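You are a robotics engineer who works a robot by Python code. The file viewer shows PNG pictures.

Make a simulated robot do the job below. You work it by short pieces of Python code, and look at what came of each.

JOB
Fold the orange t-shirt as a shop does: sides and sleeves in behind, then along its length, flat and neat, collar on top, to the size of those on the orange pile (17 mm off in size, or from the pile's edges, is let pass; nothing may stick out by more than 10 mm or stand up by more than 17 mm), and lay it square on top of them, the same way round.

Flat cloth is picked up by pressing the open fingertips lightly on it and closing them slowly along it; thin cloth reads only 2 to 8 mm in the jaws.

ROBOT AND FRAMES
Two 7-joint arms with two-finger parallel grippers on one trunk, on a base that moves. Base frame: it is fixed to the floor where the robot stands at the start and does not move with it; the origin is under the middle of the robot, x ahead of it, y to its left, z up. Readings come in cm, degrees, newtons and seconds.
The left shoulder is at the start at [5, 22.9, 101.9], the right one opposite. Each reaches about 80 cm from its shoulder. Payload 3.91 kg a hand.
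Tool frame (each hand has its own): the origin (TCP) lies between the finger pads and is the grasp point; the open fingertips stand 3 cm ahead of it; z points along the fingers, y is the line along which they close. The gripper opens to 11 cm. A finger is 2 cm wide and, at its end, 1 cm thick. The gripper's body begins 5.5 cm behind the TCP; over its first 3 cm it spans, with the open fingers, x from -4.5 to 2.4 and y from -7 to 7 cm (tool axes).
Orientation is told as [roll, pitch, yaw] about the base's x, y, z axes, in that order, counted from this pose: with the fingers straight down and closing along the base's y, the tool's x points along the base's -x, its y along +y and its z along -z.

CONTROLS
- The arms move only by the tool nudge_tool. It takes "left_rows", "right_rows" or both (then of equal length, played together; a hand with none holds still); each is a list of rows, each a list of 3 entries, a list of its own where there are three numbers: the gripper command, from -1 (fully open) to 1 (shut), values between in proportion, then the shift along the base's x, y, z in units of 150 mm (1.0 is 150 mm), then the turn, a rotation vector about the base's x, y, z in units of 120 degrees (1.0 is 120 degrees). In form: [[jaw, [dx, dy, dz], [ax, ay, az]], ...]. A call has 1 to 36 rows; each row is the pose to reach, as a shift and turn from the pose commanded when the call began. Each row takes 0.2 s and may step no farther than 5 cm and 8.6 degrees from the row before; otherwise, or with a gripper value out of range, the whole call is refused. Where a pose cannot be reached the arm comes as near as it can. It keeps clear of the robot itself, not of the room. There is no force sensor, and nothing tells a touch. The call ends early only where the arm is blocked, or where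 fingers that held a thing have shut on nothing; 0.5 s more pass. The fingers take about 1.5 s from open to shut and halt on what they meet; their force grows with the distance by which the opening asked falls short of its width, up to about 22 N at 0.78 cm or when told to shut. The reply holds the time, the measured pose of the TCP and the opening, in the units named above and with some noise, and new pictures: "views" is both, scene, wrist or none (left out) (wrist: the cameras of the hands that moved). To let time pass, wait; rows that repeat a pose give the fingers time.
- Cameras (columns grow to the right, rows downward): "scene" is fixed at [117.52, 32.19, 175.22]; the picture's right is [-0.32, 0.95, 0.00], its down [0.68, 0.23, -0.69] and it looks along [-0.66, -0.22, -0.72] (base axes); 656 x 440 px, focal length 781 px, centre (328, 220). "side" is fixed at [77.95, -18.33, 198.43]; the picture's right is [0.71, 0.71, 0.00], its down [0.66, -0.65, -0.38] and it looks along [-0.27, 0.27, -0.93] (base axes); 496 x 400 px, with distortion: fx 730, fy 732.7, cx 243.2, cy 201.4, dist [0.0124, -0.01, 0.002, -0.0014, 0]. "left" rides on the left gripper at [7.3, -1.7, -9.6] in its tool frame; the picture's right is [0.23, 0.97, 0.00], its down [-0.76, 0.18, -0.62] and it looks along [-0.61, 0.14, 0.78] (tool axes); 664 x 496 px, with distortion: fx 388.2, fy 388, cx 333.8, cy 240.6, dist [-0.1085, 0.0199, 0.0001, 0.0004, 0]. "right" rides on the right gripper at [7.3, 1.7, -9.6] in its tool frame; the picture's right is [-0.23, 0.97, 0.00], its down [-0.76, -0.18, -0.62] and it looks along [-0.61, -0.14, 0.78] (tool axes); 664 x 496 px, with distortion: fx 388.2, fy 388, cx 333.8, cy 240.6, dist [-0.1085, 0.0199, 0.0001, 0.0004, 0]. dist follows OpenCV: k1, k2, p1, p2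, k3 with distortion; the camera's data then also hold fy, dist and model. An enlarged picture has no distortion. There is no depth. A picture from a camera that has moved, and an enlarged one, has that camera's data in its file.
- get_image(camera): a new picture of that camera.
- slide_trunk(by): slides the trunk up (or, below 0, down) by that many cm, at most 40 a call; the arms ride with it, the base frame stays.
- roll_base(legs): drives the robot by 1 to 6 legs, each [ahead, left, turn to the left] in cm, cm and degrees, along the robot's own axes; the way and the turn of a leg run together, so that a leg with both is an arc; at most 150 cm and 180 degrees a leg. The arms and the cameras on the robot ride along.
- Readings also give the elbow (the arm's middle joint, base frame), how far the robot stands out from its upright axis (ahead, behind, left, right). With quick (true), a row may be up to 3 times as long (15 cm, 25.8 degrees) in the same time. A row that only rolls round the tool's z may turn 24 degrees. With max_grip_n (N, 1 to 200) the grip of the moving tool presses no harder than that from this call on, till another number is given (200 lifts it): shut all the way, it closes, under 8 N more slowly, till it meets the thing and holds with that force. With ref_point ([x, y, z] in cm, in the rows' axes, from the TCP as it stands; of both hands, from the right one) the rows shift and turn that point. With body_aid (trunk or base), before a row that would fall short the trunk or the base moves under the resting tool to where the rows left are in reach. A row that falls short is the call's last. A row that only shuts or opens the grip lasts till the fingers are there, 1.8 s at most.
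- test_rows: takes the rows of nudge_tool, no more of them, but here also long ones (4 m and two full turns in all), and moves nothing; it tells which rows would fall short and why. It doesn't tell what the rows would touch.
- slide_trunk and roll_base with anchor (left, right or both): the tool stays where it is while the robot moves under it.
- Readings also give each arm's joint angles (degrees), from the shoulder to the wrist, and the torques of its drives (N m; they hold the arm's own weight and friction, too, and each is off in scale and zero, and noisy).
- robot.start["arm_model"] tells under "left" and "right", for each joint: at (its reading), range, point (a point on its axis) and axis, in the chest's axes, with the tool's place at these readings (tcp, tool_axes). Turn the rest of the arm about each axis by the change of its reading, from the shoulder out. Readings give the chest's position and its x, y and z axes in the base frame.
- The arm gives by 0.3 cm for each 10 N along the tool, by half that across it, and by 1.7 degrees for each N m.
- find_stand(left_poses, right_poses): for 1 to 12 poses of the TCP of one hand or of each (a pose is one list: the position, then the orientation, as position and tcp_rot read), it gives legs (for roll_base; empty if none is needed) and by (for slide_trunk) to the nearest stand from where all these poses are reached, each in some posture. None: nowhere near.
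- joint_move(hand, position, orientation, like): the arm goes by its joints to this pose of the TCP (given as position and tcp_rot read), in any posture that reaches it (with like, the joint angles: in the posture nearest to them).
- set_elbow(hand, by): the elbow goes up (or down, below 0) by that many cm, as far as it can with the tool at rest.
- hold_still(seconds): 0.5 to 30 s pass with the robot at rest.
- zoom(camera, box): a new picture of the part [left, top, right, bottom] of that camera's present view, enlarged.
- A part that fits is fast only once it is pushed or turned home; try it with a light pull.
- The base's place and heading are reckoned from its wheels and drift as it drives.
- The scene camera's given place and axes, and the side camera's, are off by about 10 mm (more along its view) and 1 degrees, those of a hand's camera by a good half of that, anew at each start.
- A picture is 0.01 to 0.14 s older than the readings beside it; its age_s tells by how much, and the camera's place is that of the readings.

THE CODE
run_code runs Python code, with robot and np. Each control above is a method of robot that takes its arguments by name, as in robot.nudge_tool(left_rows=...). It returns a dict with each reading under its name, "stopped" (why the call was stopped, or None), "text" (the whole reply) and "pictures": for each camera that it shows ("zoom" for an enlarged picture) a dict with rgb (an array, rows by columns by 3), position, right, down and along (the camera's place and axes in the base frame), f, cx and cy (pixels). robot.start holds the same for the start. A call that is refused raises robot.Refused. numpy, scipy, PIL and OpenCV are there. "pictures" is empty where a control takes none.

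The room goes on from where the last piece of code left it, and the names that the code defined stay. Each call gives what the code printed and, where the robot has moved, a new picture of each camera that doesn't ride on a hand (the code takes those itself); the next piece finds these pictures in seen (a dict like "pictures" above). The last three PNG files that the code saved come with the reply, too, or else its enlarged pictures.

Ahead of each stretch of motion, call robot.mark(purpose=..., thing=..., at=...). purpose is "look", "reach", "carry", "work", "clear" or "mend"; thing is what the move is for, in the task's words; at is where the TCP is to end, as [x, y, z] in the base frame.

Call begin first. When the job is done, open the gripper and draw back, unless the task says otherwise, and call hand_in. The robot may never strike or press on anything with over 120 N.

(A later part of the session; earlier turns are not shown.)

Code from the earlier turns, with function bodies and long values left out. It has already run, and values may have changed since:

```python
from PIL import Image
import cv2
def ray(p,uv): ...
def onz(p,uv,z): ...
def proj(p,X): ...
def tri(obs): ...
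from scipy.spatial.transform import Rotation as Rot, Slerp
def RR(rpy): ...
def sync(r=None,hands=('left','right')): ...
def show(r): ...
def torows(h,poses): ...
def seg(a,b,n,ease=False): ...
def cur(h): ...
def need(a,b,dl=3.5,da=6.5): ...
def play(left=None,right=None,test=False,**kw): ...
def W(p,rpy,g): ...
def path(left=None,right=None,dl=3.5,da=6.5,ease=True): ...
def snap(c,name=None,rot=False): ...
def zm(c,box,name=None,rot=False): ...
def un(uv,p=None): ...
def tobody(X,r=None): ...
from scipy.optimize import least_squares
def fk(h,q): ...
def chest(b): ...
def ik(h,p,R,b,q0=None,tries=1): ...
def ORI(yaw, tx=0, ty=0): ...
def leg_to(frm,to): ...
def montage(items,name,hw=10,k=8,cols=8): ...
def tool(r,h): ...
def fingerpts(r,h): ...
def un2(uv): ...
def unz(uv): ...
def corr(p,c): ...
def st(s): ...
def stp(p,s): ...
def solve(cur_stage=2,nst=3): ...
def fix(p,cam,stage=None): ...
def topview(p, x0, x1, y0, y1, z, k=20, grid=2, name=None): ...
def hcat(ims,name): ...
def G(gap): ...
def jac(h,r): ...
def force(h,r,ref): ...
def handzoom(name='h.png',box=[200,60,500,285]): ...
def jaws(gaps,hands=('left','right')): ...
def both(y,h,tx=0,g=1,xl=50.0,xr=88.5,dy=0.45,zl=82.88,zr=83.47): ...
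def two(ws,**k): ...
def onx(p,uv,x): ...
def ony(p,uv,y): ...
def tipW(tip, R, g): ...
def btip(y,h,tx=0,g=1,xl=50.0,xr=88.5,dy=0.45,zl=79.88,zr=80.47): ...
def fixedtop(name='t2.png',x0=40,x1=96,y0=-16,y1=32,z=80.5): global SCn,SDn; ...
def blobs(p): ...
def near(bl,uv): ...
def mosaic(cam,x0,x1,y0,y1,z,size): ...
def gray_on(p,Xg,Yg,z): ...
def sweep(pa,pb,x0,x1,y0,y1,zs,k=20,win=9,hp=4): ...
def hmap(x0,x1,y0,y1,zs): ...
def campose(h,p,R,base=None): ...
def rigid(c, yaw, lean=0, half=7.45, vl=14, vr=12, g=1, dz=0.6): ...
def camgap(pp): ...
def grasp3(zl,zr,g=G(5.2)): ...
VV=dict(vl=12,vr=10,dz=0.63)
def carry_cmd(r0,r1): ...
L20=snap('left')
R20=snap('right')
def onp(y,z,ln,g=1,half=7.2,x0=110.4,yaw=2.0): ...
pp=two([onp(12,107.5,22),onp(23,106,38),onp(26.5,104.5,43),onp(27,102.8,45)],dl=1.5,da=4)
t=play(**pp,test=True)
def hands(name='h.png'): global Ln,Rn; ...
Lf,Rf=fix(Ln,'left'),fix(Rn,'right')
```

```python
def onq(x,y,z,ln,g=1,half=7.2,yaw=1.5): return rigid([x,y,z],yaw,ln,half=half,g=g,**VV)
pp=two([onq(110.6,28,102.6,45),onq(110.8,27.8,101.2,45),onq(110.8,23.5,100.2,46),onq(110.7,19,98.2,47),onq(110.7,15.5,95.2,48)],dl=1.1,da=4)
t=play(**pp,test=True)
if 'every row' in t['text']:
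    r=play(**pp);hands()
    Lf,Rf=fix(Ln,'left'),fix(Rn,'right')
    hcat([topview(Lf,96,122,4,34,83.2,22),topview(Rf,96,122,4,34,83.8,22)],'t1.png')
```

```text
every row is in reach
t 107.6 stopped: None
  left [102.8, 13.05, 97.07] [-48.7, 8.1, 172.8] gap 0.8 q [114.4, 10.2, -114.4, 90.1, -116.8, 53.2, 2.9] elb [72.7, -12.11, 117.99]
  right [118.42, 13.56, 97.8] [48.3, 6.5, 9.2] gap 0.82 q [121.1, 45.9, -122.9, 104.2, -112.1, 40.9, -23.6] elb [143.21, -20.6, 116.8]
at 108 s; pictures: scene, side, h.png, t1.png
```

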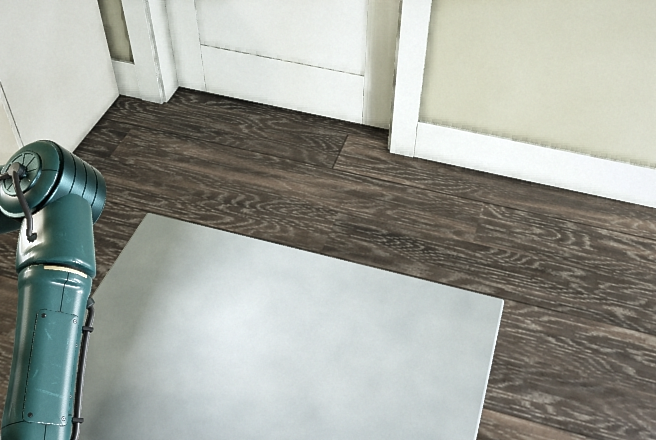

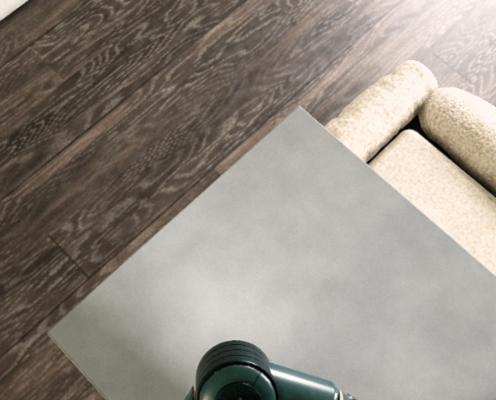

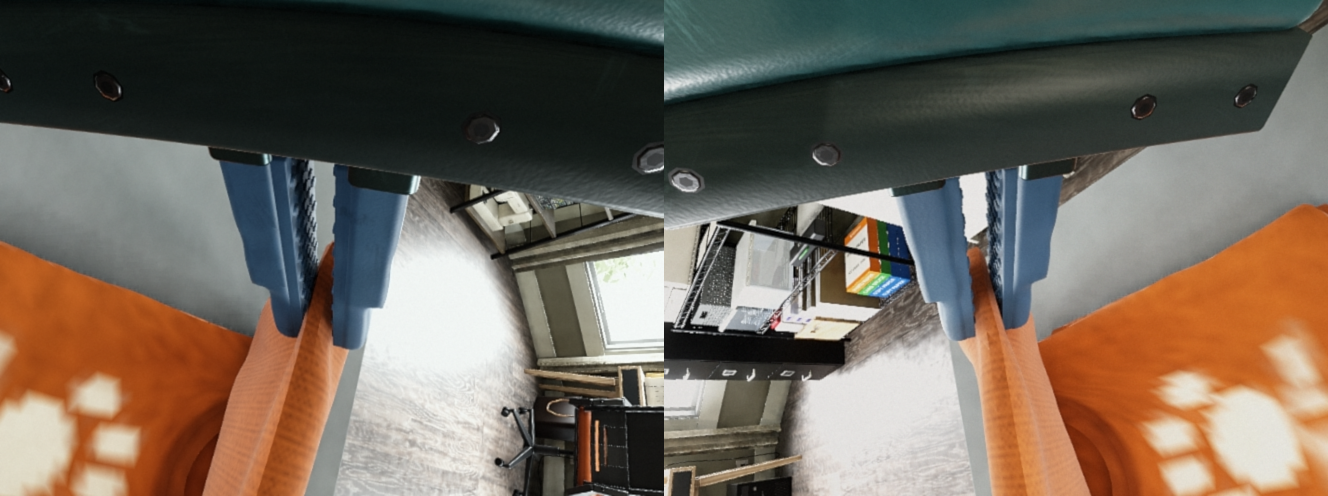

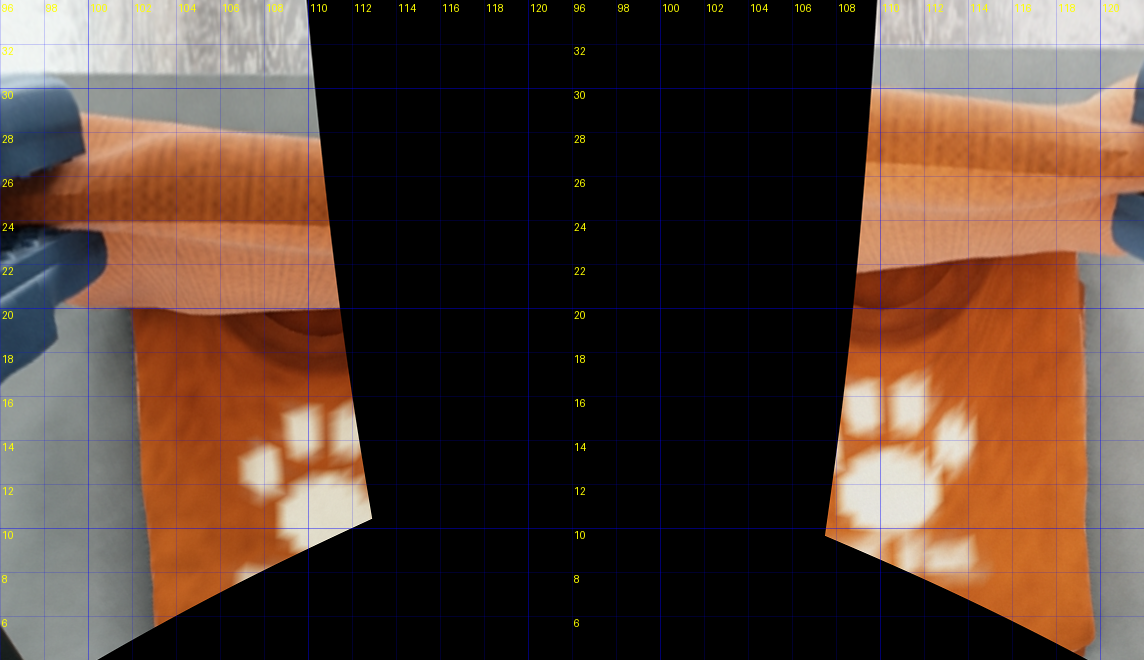

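```python
def ons(y,z,ln,g=1,xl=104.0,xr=118.2,dy=1.1,dz=0.63,vl=12,vr=10):
    Rg=Rot.from_euler('z',1.5,degrees=True)*Rot.from_euler('x',ln,degrees=True)
    return tipW([xl,y,z],Rg*ORI(180,0,-vl),g),tipW([xr,y+dy,z+dz],Rg*ORI(0,0,vr),g)
pp=two([ons(12,91.8,48,xl=103.8,xr=118.1,dy=0.9),ons(8.8,88.4,48),ons(6.2,86.6,48)],dl=1.0,da=4)
t=play(**pp,test=True)
if 'every row' in t['text']:
    r=play(**pp);hands()
    Lf,Rf=fix(Ln,'left'),fix(Rn,'right')
    hcat([topview(Lf,96,122,-4,26,82.8,24,1),topview(Rf,96,122,-4,26,83.4,24,1)],'t1.png')
```

```text
every row is in reach
t 111.8 stopped: None
  left [103.33, 4.03, 88.47] [-48.5, 8.2, 172.8] gap 0.8 q [109.1, 8.9, -118.4, 108.4, -134.3, 62.4, 26.7] elb [73.3, -10.99, 115.22]
  right [118.7, 5.17, 89.16] [48.2, 6.4, 9.1] gap 0.82 q [109.7, 56.5, -121.7, 123.7, -139.3, 47.6, -5.1] elb [147.0, -22.91, 111.2]
at 112 s; pictures: scene, side, h.png, t1.png
```

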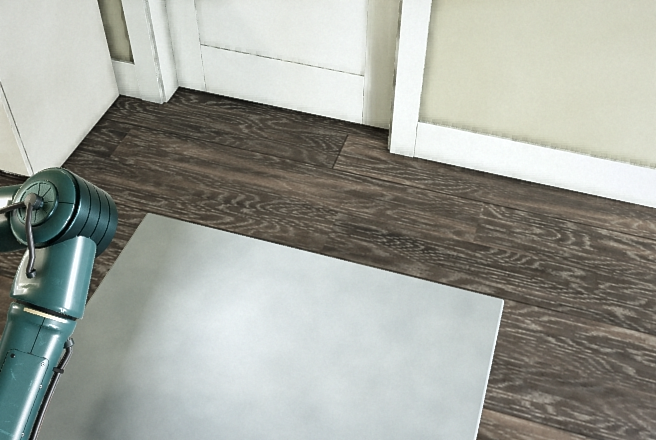

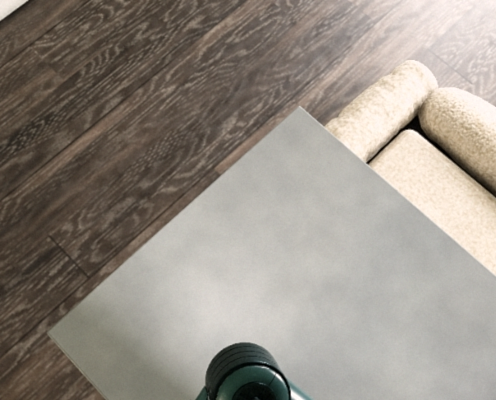

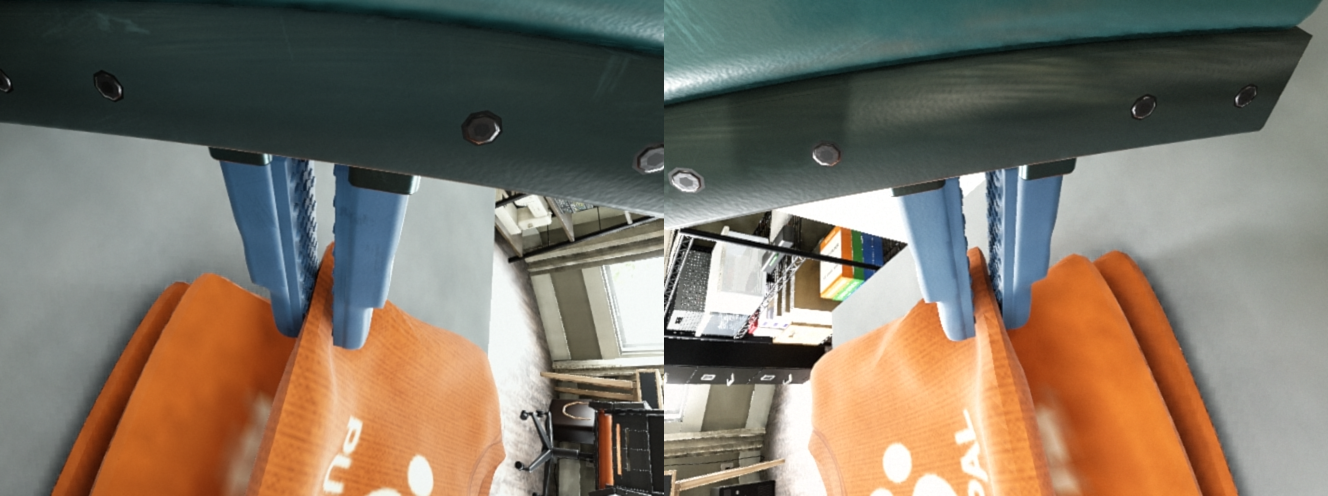

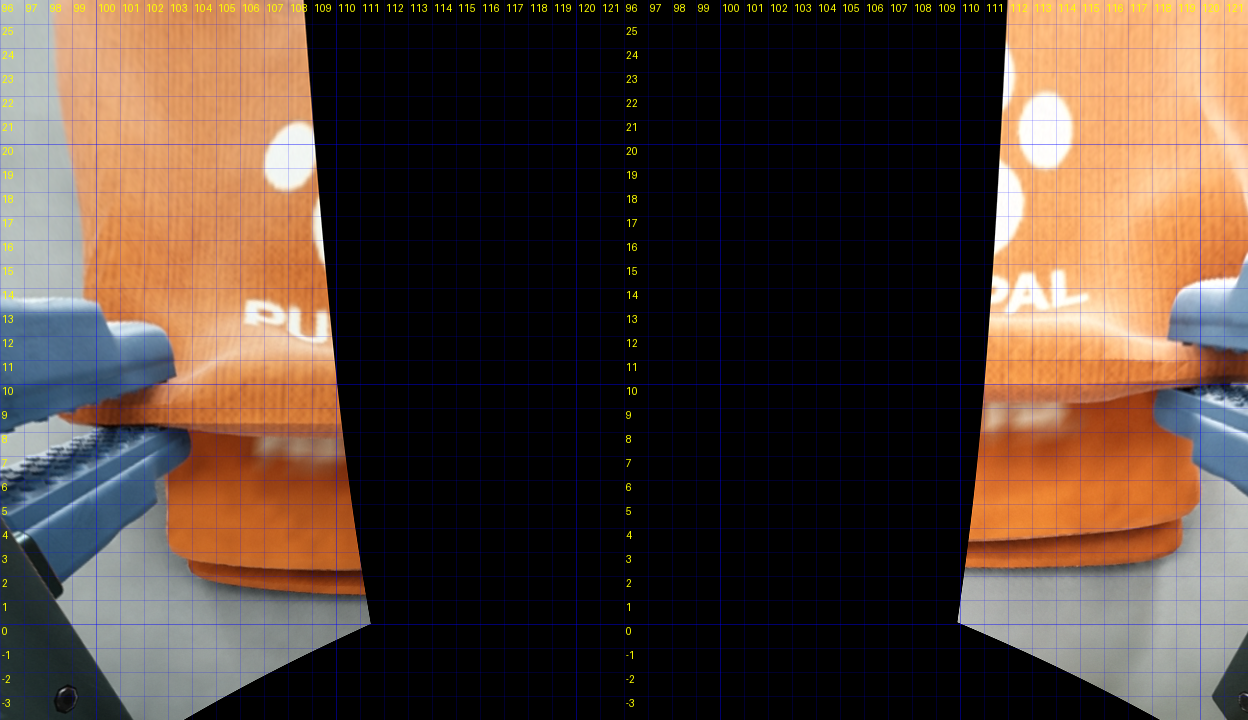

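```python
K=dict(xl=104.1,xr=118.3,dy=1.2)
r=play(**two([ons(4.3,84.9,48,**K)],dl=0.8,da=4));hands('h0.png')
robot.mark(purpose='clear',thing='orange t-shirt',at=[103,-3,92])
def rel(gap,back=0,up=0,ln=48):
    s=(gap-0.8)/2
    return ons(4.3+s*np.cos(np.radians(48))-back,84.9+s*np.sin(np.radians(48))+up,ln,G(gap),**K)
pp=two([rel(2.0,0.1),rel(3.5,0.3),rel(4.0,1.2),rel(4.0,3.6,0.1,44),rel(4.0,6.0,3.5,36)],dl=0.8,da=4)
t=play(**pp,test=True)
if 'every row' in t['text']:
    r=play(**pp);hands()
    Lf,Rf=fix(Ln,'left'),fix(Rn,'right')
    hcat([topview(Lf,96,122,-4,30,85,24,1),topview(Rf,98,124,-4,30,85.6,24,1)],'t1.png')
```

```text
t 113.1 stopped: None
  left [103.45, 2.09, 86.84] [-49.0, 8.0, 172.7] gap 0.82 q [107.2, 7.8, -119.2, 111.4, -138.1, 65.7, 30.9] elb [73.9, -10.58, 114.19]
  right [118.78, 3.37, 87.53] [48.3, 6.3, 9.1] gap 0.84 q [106.7, 58.3, -121.8, 127.0, -144.8, 49.2, -2.1] elb [147.59, -23.48, 109.99]
every row is in reach
t 116.0 stopped: None
  left [103.42, -2.46, 91.87] [-36.7, 9.6, 174.5] gap 3.96 q [114.3, 11.7, -110.1, 115.8, -114.9, 65.4, 21.6] elb [71.9, -12.2, 117.91]
  right [118.85, -1.1, 92.55] [36.4, 8.2, 7.6] gap 3.9 q [120.5, 61.2, -120.3, 131.5, -113.5, 55.7, -16.4] elb [148.39, -26.0, 113.41]
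at 116 s; pictures: scene, side, h0.png, h.png, t1.png
```

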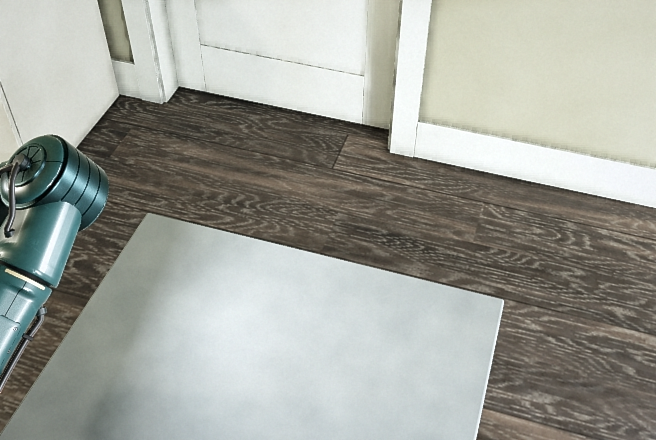

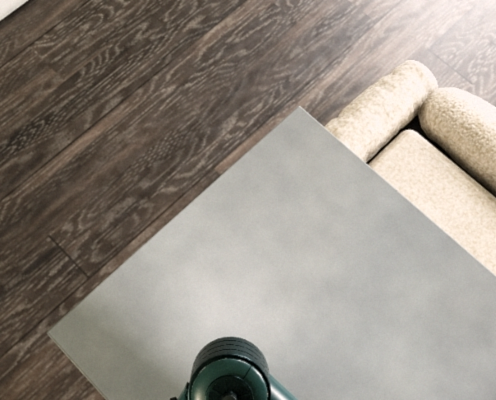

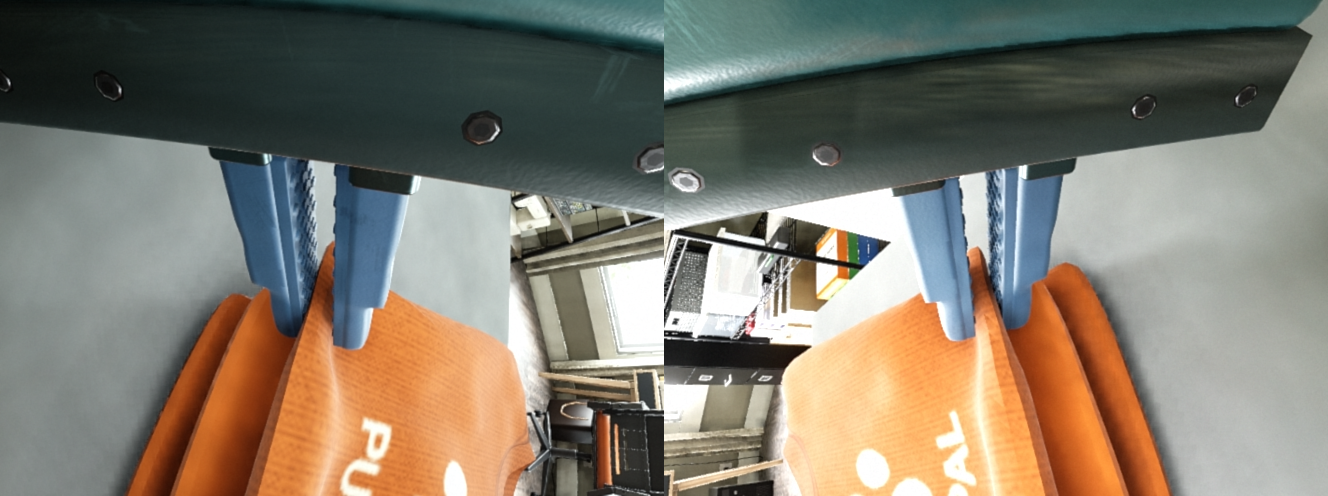

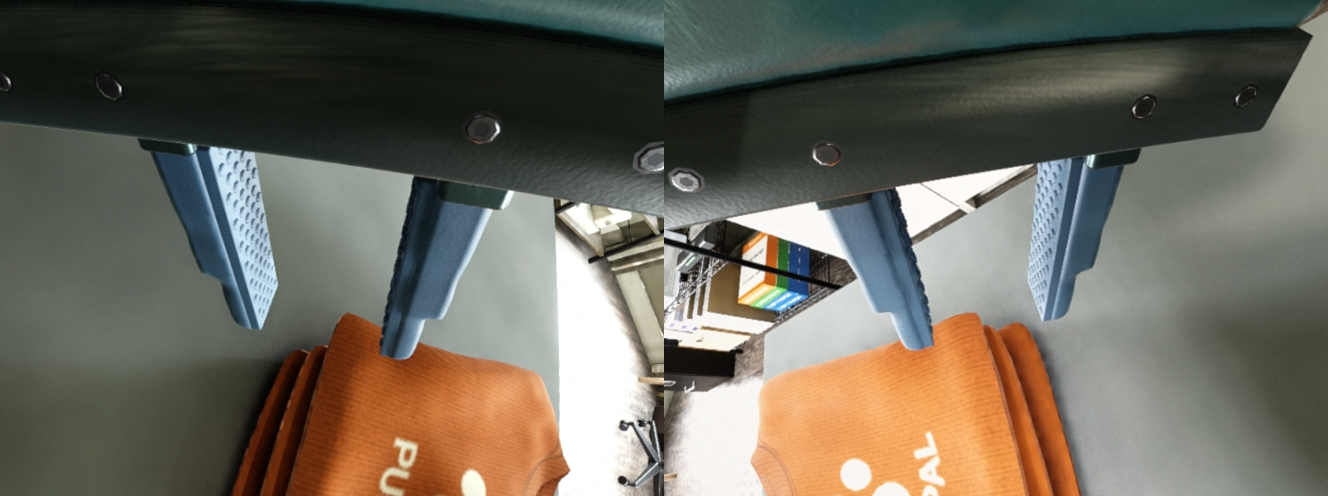

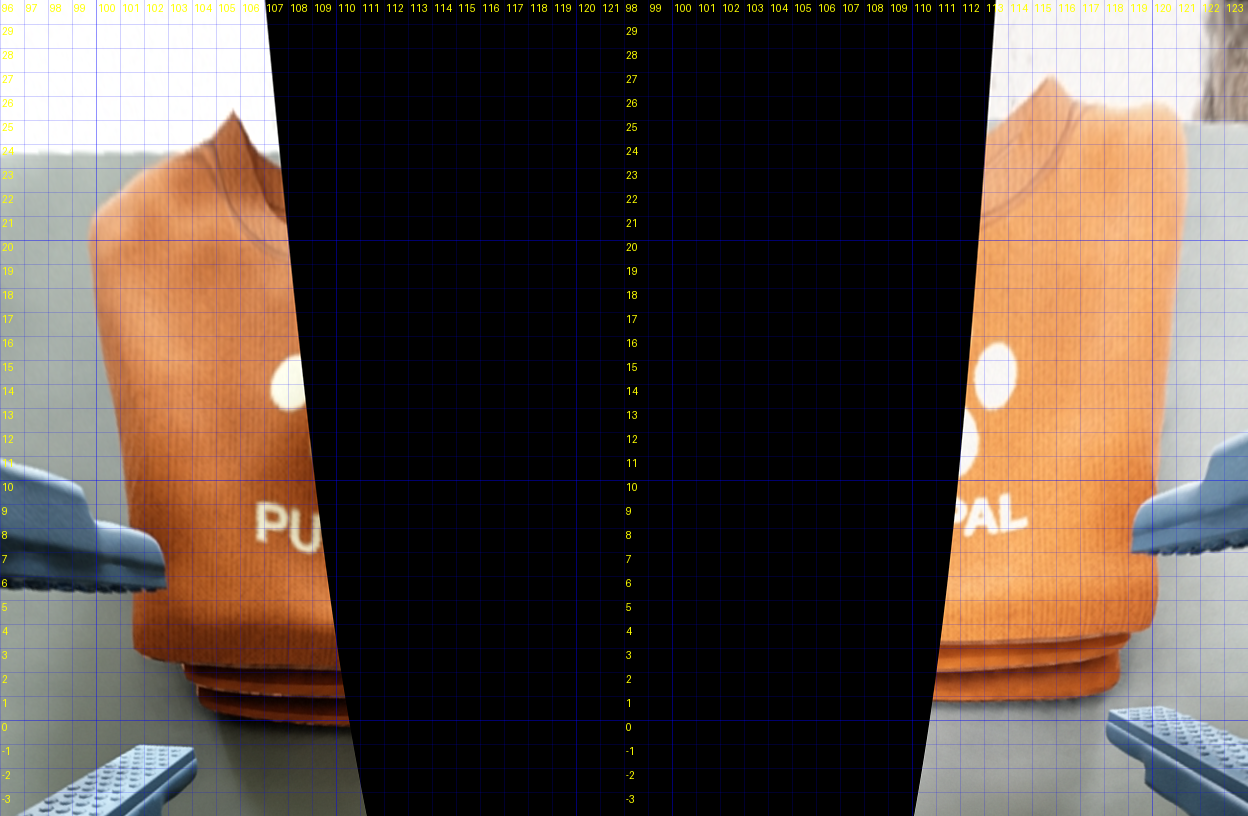

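```python
T=np.array([[100,2,85],[121,2,85],[121,25,85.5],[100,25,85.5]])
Lp=W([101,8,103],[0,-6,62],-1);Rp=W([120,8,103],[0,-6,112],-1)
for h,w in(('left',Lp),('right',Rp)): print([np.array(un(u)).round(0) for u in proj(campose(h,w[0],w[1]),T)])
pp=two([(W([99,1,99],ORI(125,16),-0.4),W([122,2,99],ORI(55,16),-0.4)),(Lp,Rp)],dl=3,da=7)
print(camgap(pp));t=play(**pp,test=True)
```

```text
[array([332., 551.]), array([619., 446.]), array([468., 227.]), array([268., 261.])]
[array([ 27., 479.]), array([338., 552.]), array([371., 258.]), array([165., 239.])]
[4.7, 5.2, 5.8, 6.6, 7.3, 8.2, 9.2, 10.2, 11.3, 12.4, 13.5, 14.7, 15.9, 17.2, 18.5, 19.8, 21.0, 22.3, 23.4]
every row is in reach
at 116 s; pictures: scene, side
```

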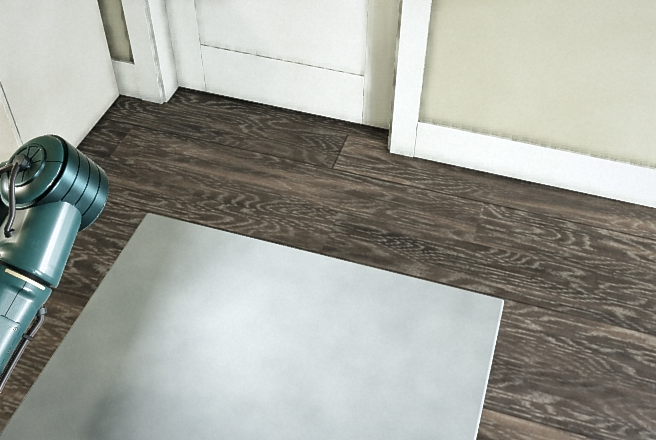

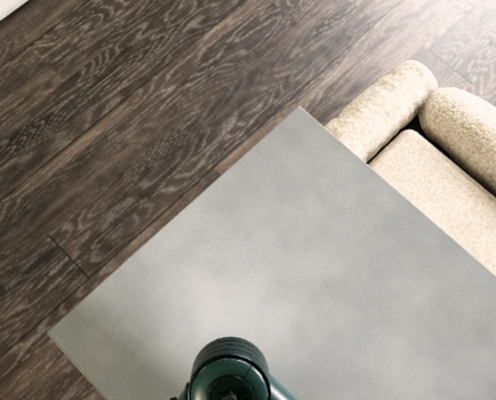

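```python
Lp=W([98,3,106],[0,-4,58],-1);Rp=W([123,3,106],[0,-4,116],-1)
for h,w in(('left',Lp),('right',Rp)): print([np.array(un(u)).round(0) for u in proj(campose(h,w[0],w[1]),T)])
pp=two([(W([99,0,100],ORI(125,16),-0.4),W([122,1,100],ORI(55,16),-0.4)),(Lp,Rp)],dl=3,da=7)
t=play(**pp,test=True)
if 'every row' in t['text']:
    robot.mark(purpose='clear',thing='orange t-shirt on the pile',at=[98,3,106])
    r=play(**pp);hands();L21,R21=Ln,Rn
    Lf,Rf=fix(Ln,'left'),fix(Rn,'right')
    hcat([topview(Lf,96,124,-2,30,85,23,1),topview(Rf,96,124,-2,30,85.6,23,1)],'t1.png')
```

```text
[array([355., 453.]), array([576., 365.]), array([448., 199.]), array([279., 236.])]
[array([ 66., 390.]), array([304., 456.]), array([358., 233.]), array([184., 208.])]
every row is in reach
t 120.4 stopped: None
  left [97.84, 3.01, 105.9] [-0.4, -4.2, 57.9] gap 10.98 q [115.8, 12.9, -92.6, 74.9, -68.3, 95.6, -148.7] elb [71.4, -12.79, 119.11]
  right [122.97, 3.05, 105.91] [0.0, -3.8, 116.4] gap 10.98 q [126.9, 43.2, -109.0, 88.1, -65.1, 94.6, -164.5] elb [141.99, -21.17, 119.7]
at 120 s; pictures: scene, side, h.png, t1.png
```

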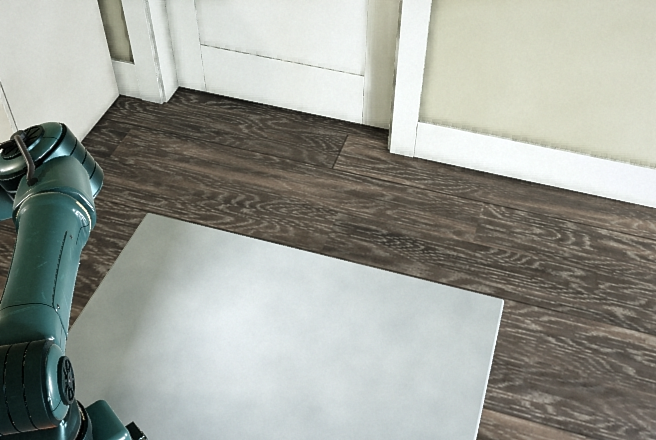

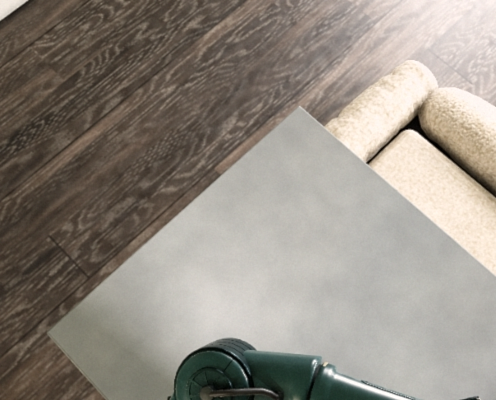

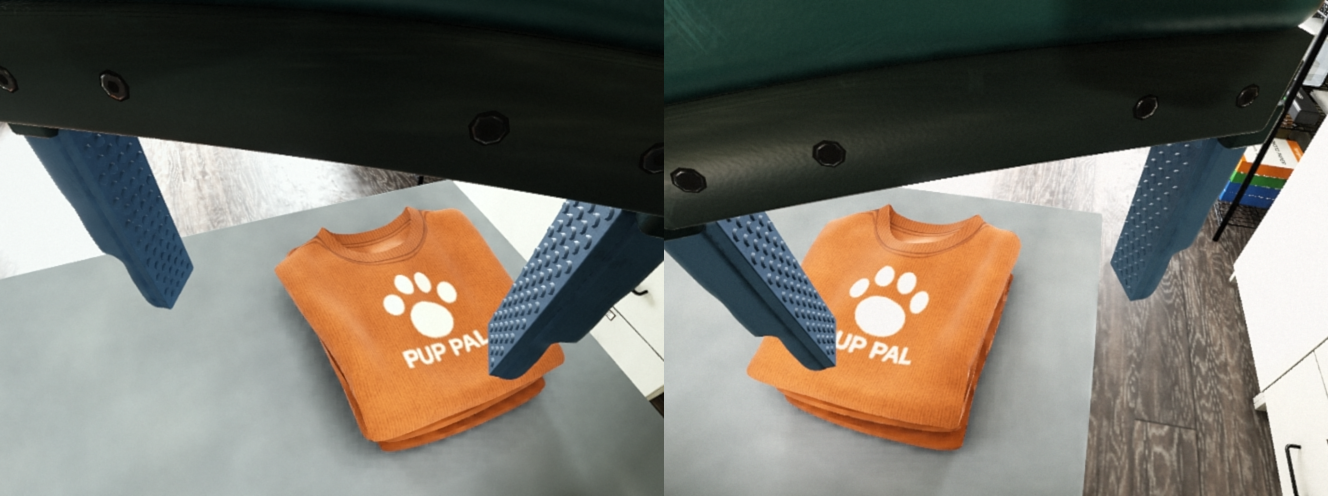

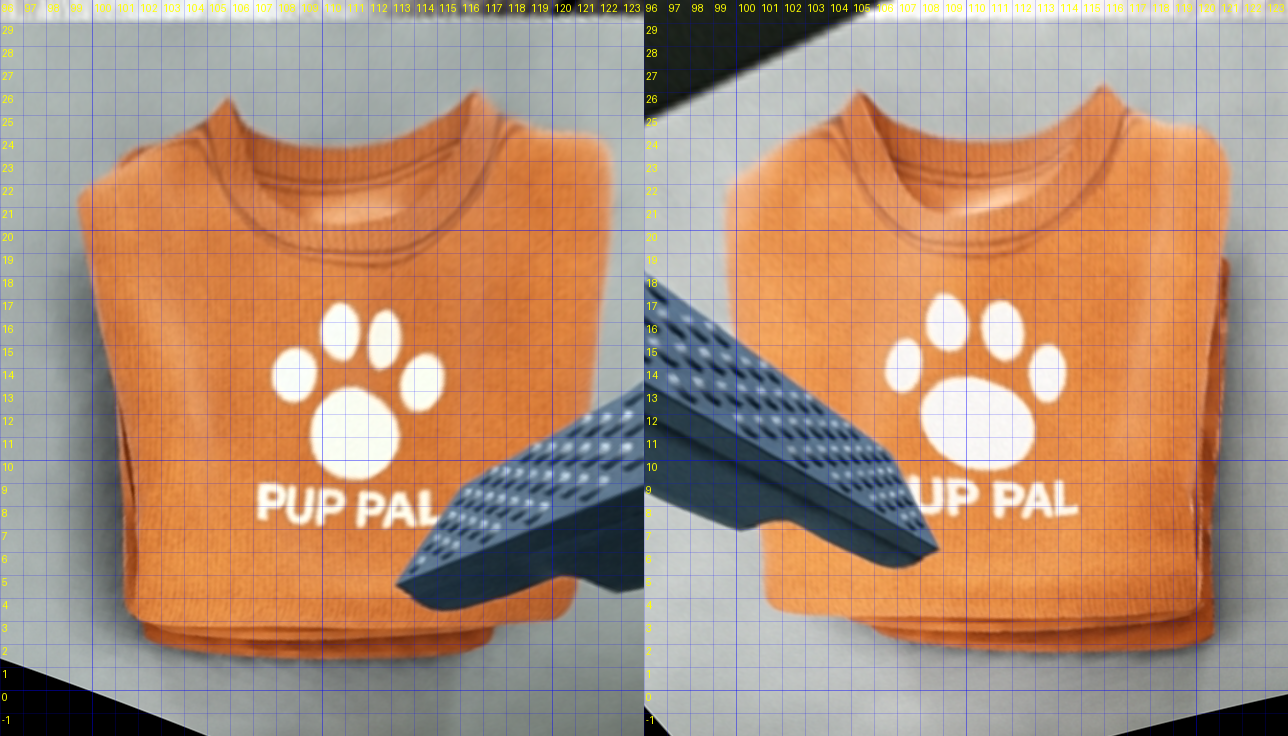

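```python
ZL21=zm('left',[70,30,410,310]);ZR21=zm('right',[290,30,600,310])
def up2(p,name): Image.fromarray(p['rgb']).rotate(180).resize((1328,996),Image.LANCZOS).save(name)
up2(ZL21,'z1.png');up2(ZR21,'z2.png')
```

```text
at 120 s; pictures: z1.png, z2.png
```

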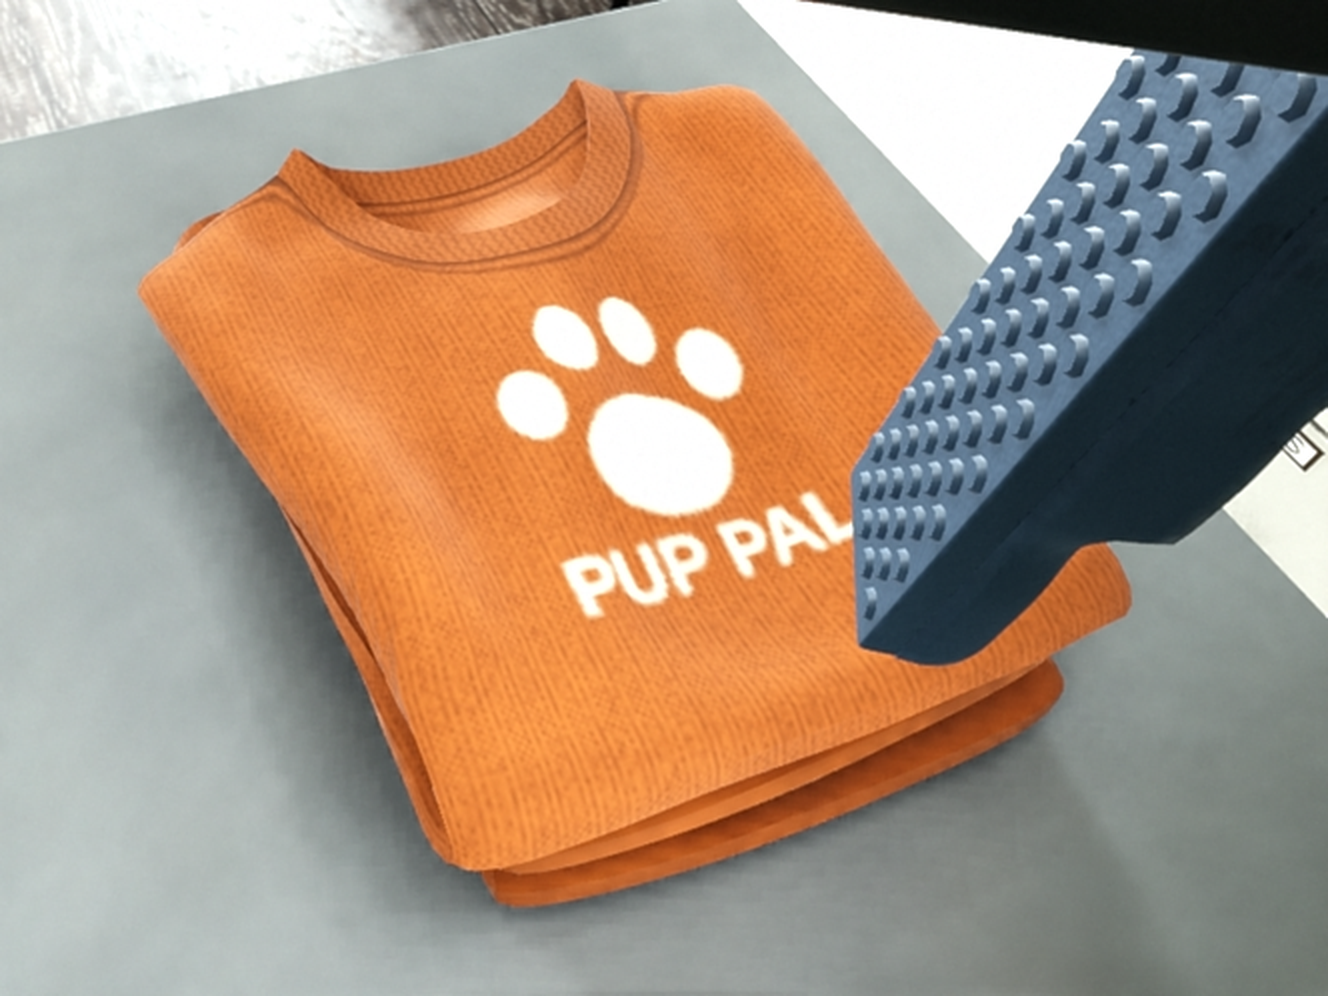

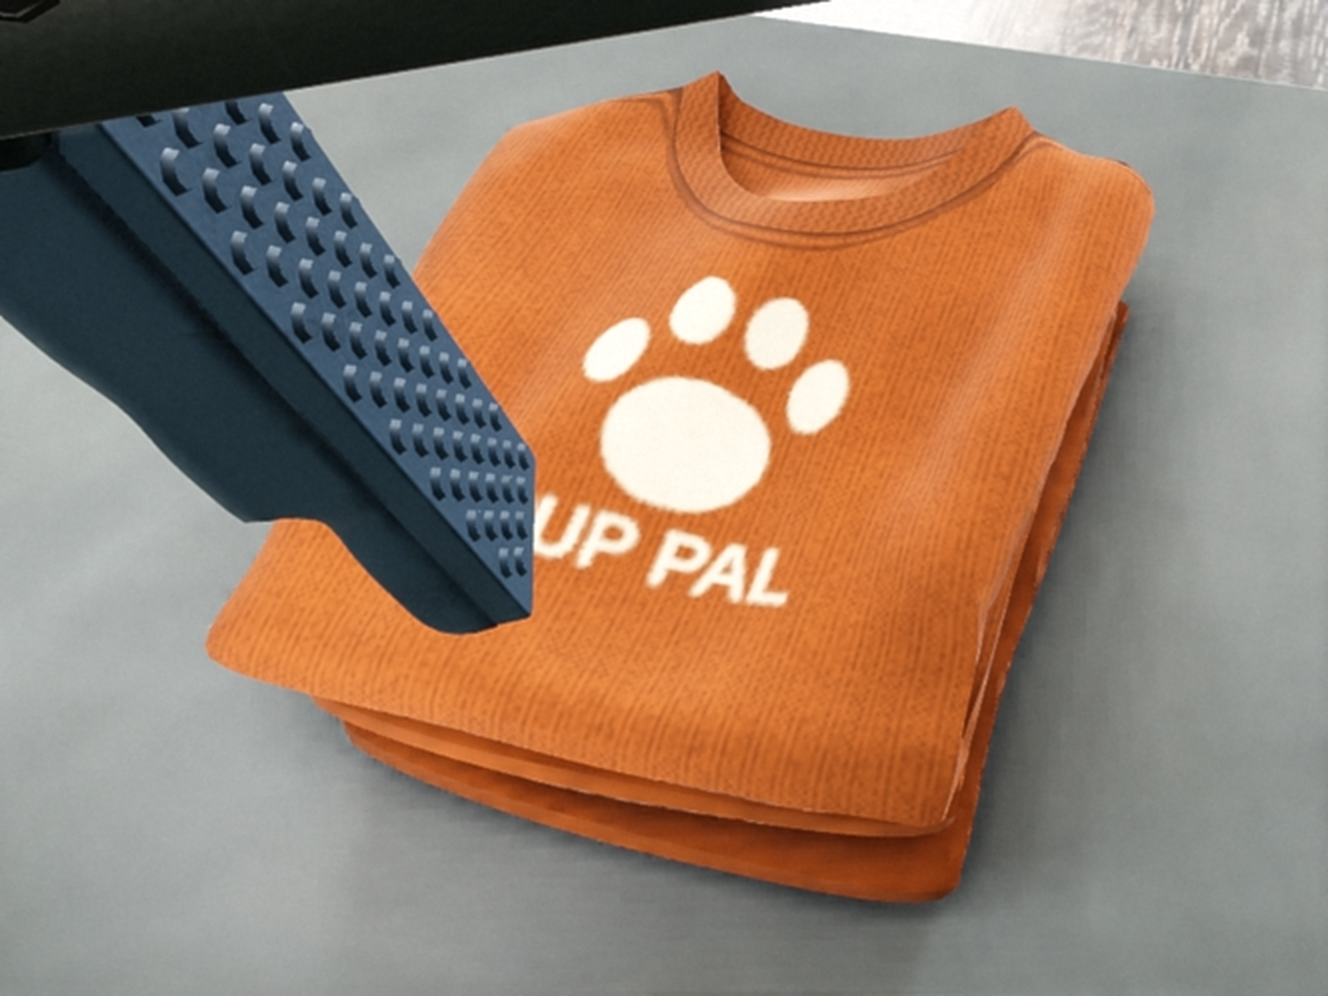

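```python
def shift(p,t,w=(0,0,0)):
    q=dict(p);q['position']=p['position']+np.array(t);Rm=cv2.Rodrigues(np.radians(np.array(w,float)))[0]
    for k in('right','down','along'):q[k]=Rm@p[k]
    return q
def align(views,edges,pts,known={}):
    # views: name->picture; edges: (view,uv,axis,value); pts: name->[(view,uv)]
    vn=list(views)
    def V(x): return {n:shift(views[n],x[6*i:6*i+3],x[6*i+3:6*i+6]) for i,n in enumerate(vn)}
    def f(x):
        v=V(x);res=[]
        for n,uv,ax,val in edges: res.append((onz(v[n],uv,79.82)[ax]-val)/0.15)
        for k,ob in pts.items():
            A=np.zeros((3,3));b=np.zeros(3);RS=[]
            for n,uv in ob:
                o,d=ray(v[n],uv);M=np.eye(3)-np.outer(d,d);A+=M;b+=M@o;RS.append((o,M))
            X=np.array(known[k]) if k in known else np.linalg.solve(A,b)
            for o,M in RS: res+=list(M@(X-o)/(0.2 if k in known else 0.05))
        for i in range(len(vn)): res+=list(x[6*i:6*i+3]/0.7)+list(x[6*i+3:6*i+6]/0.3)
        return np.array(res)
    s=least_squares(f,np.zeros(6*len(vn)),loss='soft_l1');print(s.x.reshape(-1,6).round(2),'cost',round(s.cost,1))
    return V(s.x),s.x.reshape(-1,6)
views=dict(l=fix(ZL21,'left'),r=fix(ZR21,'right'),lf=fix(L21,'left'),rf=fix(R21,'right'))
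def z2full(z,full,uv):
    o,d=ray(z,uv);return proj(full,o+30*d)[0]
zl=lambda uv:z2full(ZL21,L21,un2(uv));zr=lambda uv:z2full(ZR21,R21,un2(uv))
pts={k:[('l',zl(a)),('r',zr(b))] for k,(a,b) in dict(pad=((660,454),(685,444)),t1=((532,405),(616,349)),t2=((565,337),(703,310)),t3=((627,330),(777,333)),t4=((709,363),(818,396)),cl=((297,150),(717,71)),cr=((577,79),(1011,106)),P2=((748,577),(653,586)),nl=((278,188),(678,92))).items()}
edges=[('l',zl((0,145)),1,34.75),('l',zl((660,3)),1,34.75),('l',zl((738,2)),0,128.4),('l',zl((1326,616)),0,128.4),('l',un((0,279)),1,34.75),
       ('r',zr((730,14)),1,34.75),('r',zr((1326,90)),1,34.75),('r',un((1101-664,214)),1,34.75),('r',un((1101-664,214)),0,128.4),('r',un((1084-664,494)),0,128.4)]
V21,X21=align(dict(l=views['lf'],r=views['rf']),edges,pts)
for k,ob in pts.items(): print(k,*tri([(V21[n],uv) for n,uv in ob]))
for k,(a,b) in dict(shL=((139,288),(508,132)),shR=((748,90),(1143,178)),foldL=((445,858),(206,648)),foldR=((1130,608),(952,822)),lowR=((1060,695),(950,895)),lowL=((500,903),(352,745))).items(): print(k,*tri([(V21['l'],zl(a)),(V21['r'],zr(b))]))
ZLa=shift(views['l'],X21[0,:3],X21[0,3:]);ZRa=shift(views['r'],X21[1,:3],X21[1,3:])
zs=np.arange(83,88,0.08)
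H,Cn=sweep(ZLa,ZRa,97,123,1,27,zs,k=20,win=10,hp=5)
print('   ',np.arange(99,123,2))
for i,y in enumerate(range(25,1,-2)): print(y,np.where(Cn[40+40*i,40::40]>0.3,H[40+40*i,40::40]-83.5,np.nan).round(1))
```

```text
[[-1.27  0.27 -0.25 -0.02  0.2  -0.03]
 [-1.95 -0.22 -0.82  0.04 -0.06 -0.04]] cost 7.6
pad [109.26  10.64  86.05] [0.02, 0.02]
t1 [106.49  12.75  86.67] [0.01, 0.01]
t2 [108.32  14.42  86.78] [0.02, 0.02]
t3 [110.38  14.44  86.26] [0.01, 0.01]
t4 [112.11  12.82  86.01] [0.0, 0.0]
cl [104.16  24.74  85.89] [0.0, 0.0]
cr [114.37  24.91  86.03] [0.01, 0.01]
P2 [109.83   7.06  85.4 ] [0.0, 0.0]
nl [103.14  23.66  85.6 ] [0.08, 0.08]
shL [98.   21.29 85.13] [0.03, 0.03]
shR [119.23  22.08  86.52] [0.01, 0.01]
foldL [100.06   3.44  85.42] [0.11, 0.11]
foldR [118.47   3.32  85.24] [0.06, 0.06]
lowR [118.21   2.87  81.2 ] [0.02, 0.02]
lowL [101.88   3.2   80.84] [0.12, 0.12]
    [ 99 101 103 105 107 109 111 113 115 117 119 121]
25 [nan nan 2.2 2.2 1.8 0.1 1.5 2.3 1.  nan nan nan]
23 [1.7 2.2 2.3 2.1 1.8 0.8 1.6 nan 2.6 2.9 3.4 3.1]
21 [ 1.7 -0.   2.2  2.1  2.1  1.5  nan  2.8  2.7  4.1  2.9  nan]
19 [ 2.1 -0.5  2.4  2.4 -0.3  2.5  3.1  2.9  2.7  0.1  2.9  nan]
17 [nan nan 2.4 nan 3.1 3.3 3.  2.9 2.6 0.1 0.4 nan]
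15 [ nan  nan  2.5  nan  3.3  3.2  2.7  2.8  2.5 -0.   3.   4.5]
13 [nan nan nan 3.  3.3 2.8 2.4 2.7 2.5 3.6 nan nan]
11 [nan nan nan nan 3.2 2.9 2.2 2.5 2.5 nan 3.  nan]
9 [nan nan nan nan 2.5 2.4 2.  2.1 nan nan nan nan]
7 [nan nan nan nan 2.4 2.1 2.  2.1 nan nan nan nan]
5 [ nan  nan  nan  nan -0.5  nan  nan  nan  nan  nan  nan  nan]
3 [ nan  1.2  0.1  1.3 -0.5 -0.5 -0.5 -0.5 -0.4 -0.2  nan  nan]
at 120 s; pictures: none, as the robot has not moved
```

```python
def pusher(x,y,z,lean=15,ty=0,g=1): return tipW([x,y,z],ORI(90,lean,ty),g)
robot.mark(purpose='mend',thing='orange t-shirt: shoulder edges',at=[96,18.7,88])
pp=two([(pusher(95.5,15,95,13,-4,0.6),pusher(125,16,95.6,13,4,0.6)),(pusher(95.8,19.5,85.5,16,-4),pusher(124.5,20.6,86.4,15,4))],dl=2.2,da=6)
t=play(**pp,test=True)
if 'every row' in t['text']:
    r=play(**pp);hands();L22,R22=Ln,Rn;r22=r
    a=zm('left',[40,20,400,290],'z1.png',True);b=zm('right',[264,20,624,290],'z2.png',True)
```

```text
every row is in reach
t 123.2 stopped: None
  left [95.53, 18.69, 88.25] [-4.2, -16.1, 91.1] gap 0.0 q [97.2, 5.8, -105.2, 50.7, -84.0, 69.2, -134.1] elb [75.19, -9.62, 109.31]
  right [124.67, 19.9, 89.25] [4.1, -14.7, 89.1] gap 0.0 q [101.8, 29.2, -112.4, 55.3, -74.2, 67.4, -156.3] elb [135.7, -13.2, 110.89]
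at 123 s; pictures: scene, side, h.png, z1.png, z2.png
```

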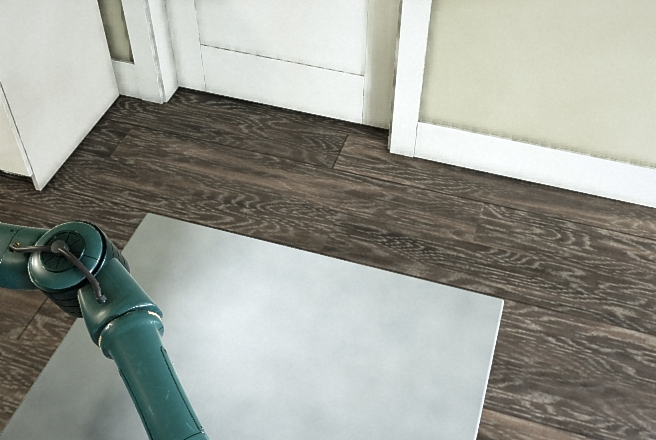

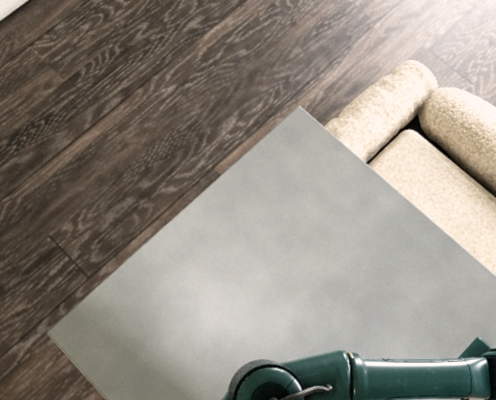

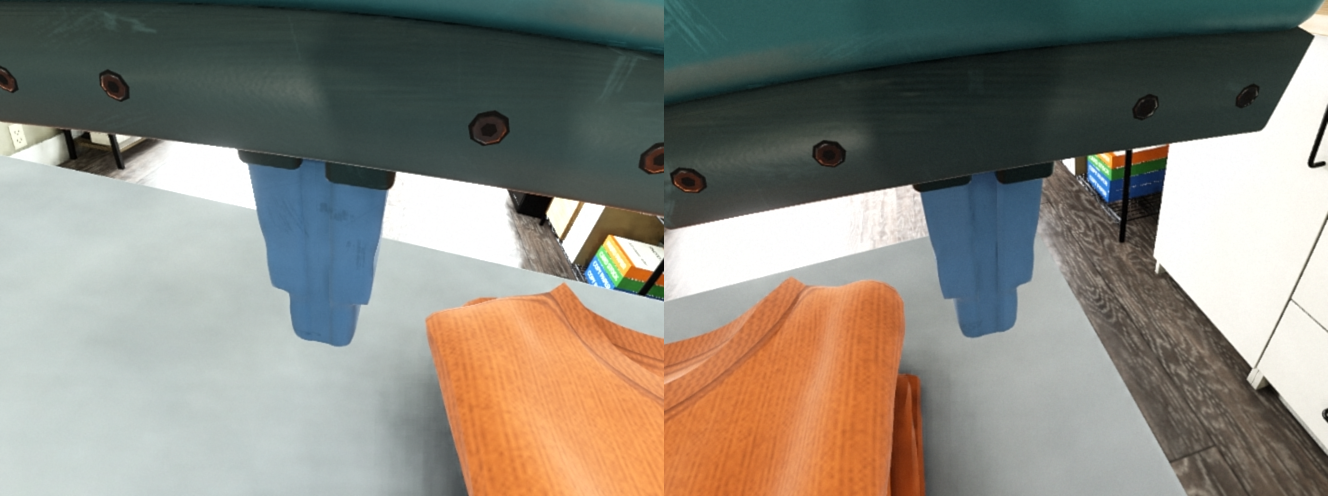

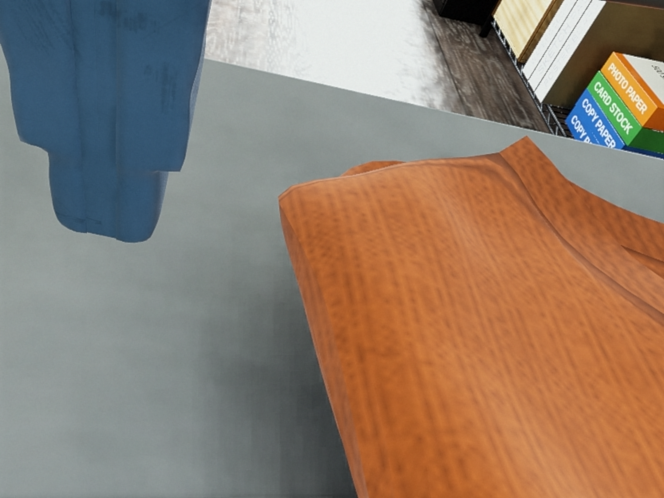

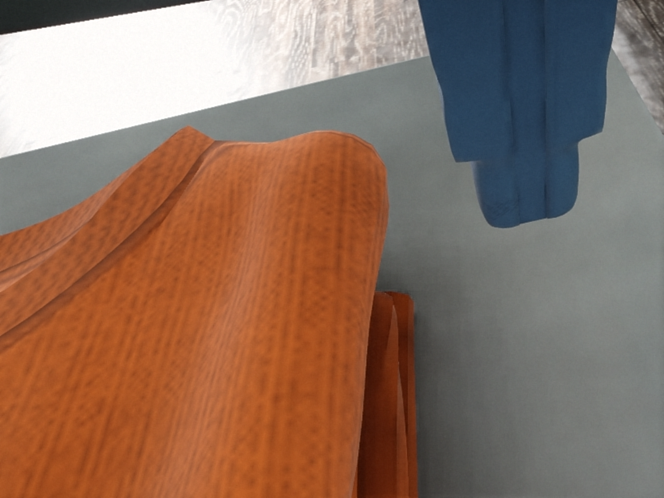

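```python
views=dict(l=fix(L22,'left'),r=fix(R22,'right'))
za=lambda uv:z2full(a,L22,unz(uv));zb=lambda uv:z2full(b,R22,unz(uv))
edges=[('l',un((0,156)),1,34.75),('l',za((210,59)),1,34.75),('l',za((663,160)),1,34.75),
       ('r',zb((0,157)),1,34.75),('r',zb((425,56)),1,34.75),('r',zb((663,136)),0,128.4),('r',un((1189-664,495)),0,128.4)]
pts=dict(cl=[('l',za((526,137)))],nl=[('l',za((500,154)))],shL=[('l',za((279,199)))],cr=[('r',zb((188,126)))])
V22,X22=align(views,edges,pts,known=dict(cl=[104.16,24.74,85.89],nl=[103.14,23.66,85.6],shL=[98,21.29,85.13],cr=[114.37,24.91,86.03]))
print('hem corner L',tri([(V22['l'],za((350,168))),(V21['l'],zl((183,235)))]),tri([(V22['l'],za((378,161))),(V21['l'],zl((213,213)))]))
for z in (84.5,85,85.5,86): print(z,'L edge',onz(V22['l'],za((280,205)),z).round(1),onz(V22['l'],za((356,495)),z).round(1),'R edge',onz(V22['r'],zb((387,190)),z).round(1),onz(V22['r'],zb((356,495)),z).round(1))
for z in (81,82,83,83.5): print(z,onz(V22['r'],zb((412,298)),z).round(1),onz(V22['r'],zb((393,305)),z).round(1),onz(V22['r'],zb((417,495)),z).round(1),onz(V22['r'],zb((408,495)),z).round(1))
print('R top',tri([(V22['r'],zb((330,131))),(V21['l'],zl((722,84)))]),tri([(V22['r'],zb((385,170))),(V21['r'],zr((1153,200)))]))
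```

```text
[[-1.18  0.3  -0.04 -0.02  0.23 -0.09]
 [-1.81 -0.94 -0.3  -0.07 -0.07  0.06]] cost 5.4
hem corner L (array([99.97, 23.46, 84.58]), [0.04, 0.04]) (array([101.25,  24.99,  83.75]), [0.1, 0.1])
84.5 L edge [98.2 21.6 84.5] [99.4 15.6 84.5] R edge [119.3  22.1  84.5] [118.5  15.   84.5]
85 L edge [98.1 21.  85. ] [99.2 15.3 85. ] R edge [119.4  21.6  85. ] [118.6  14.8  85. ]
85.5 L edge [98.  20.5 85.5] [99.  15.1 85.5] R edge [119.6  21.   85.5] [118.8  14.6  85.5]
86 L edge [97.8 20.  86. ] [98.8 14.8 86. ] R edge [119.7  20.5  86. ] [118.9  14.3  86. ]
81 [119.   21.2  81. ] [118.5  21.2  81. ] [118.7  16.2  81. ] [118.5  16.2  81. ]
82 [119.2  20.5  82. ] [118.7  20.5  82. ] [119.   15.8  82. ] [118.8  15.8  82. ]
83 [119.4  19.8  83. ] [118.9  19.7  83. ] [119.2  15.3  83. ] [119.   15.4  83. ]
83.5 [119.5  19.4  83.5] [119.1  19.3  83.5] [119.3  15.1  83.5] [119.1  15.2  83.5]
R top (array([118.5 ,  22.55,  86.53]), [0.06, 0.06]) (array([119.26,  23.56,  83.94]), [0.12, 0.12])
at 123 s; pictures: none, as the robot has not moved
```

```python
robot.mark(purpose='mend',thing='orange t-shirt: roll the shoulder edges under',at=[99.2,19,85.8])
pp=two([(pusher(98.1,19.8,84.4,16,-4),pusher(122.7,21.3,84.9,15,4)),(pusher(99.45,19.9,82.9,16,-4),pusher(122.2,21.3,83.8,15,4))],dl=0.45,da=6)
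r=play(**pp);hands()
a=zm('left',[40,20,400,290],'z1.png',True);b=zm('right',[264,20,624,290],'z2.png',True)
```

```text
t 125.7 stopped: None
  left [99.13, 19.06, 85.74] [-4.2, -16.2, 91.1] gap 0.0 q [93.7, -1.7, -105.3, 41.9, -84.5, 68.0, -134.9] elb [79.2, -9.6, 107.42]
  right [122.39, 20.62, 86.57] [4.1, -14.7, 89.0] gap 0.0 q [98.5, 25.6, -112.4, 52.7, -75.0, 65.1, -155.0] elb [133.9, -12.11, 109.4]
at 126 s; pictures: scene, side, h.png, z1.png, z2.png
```

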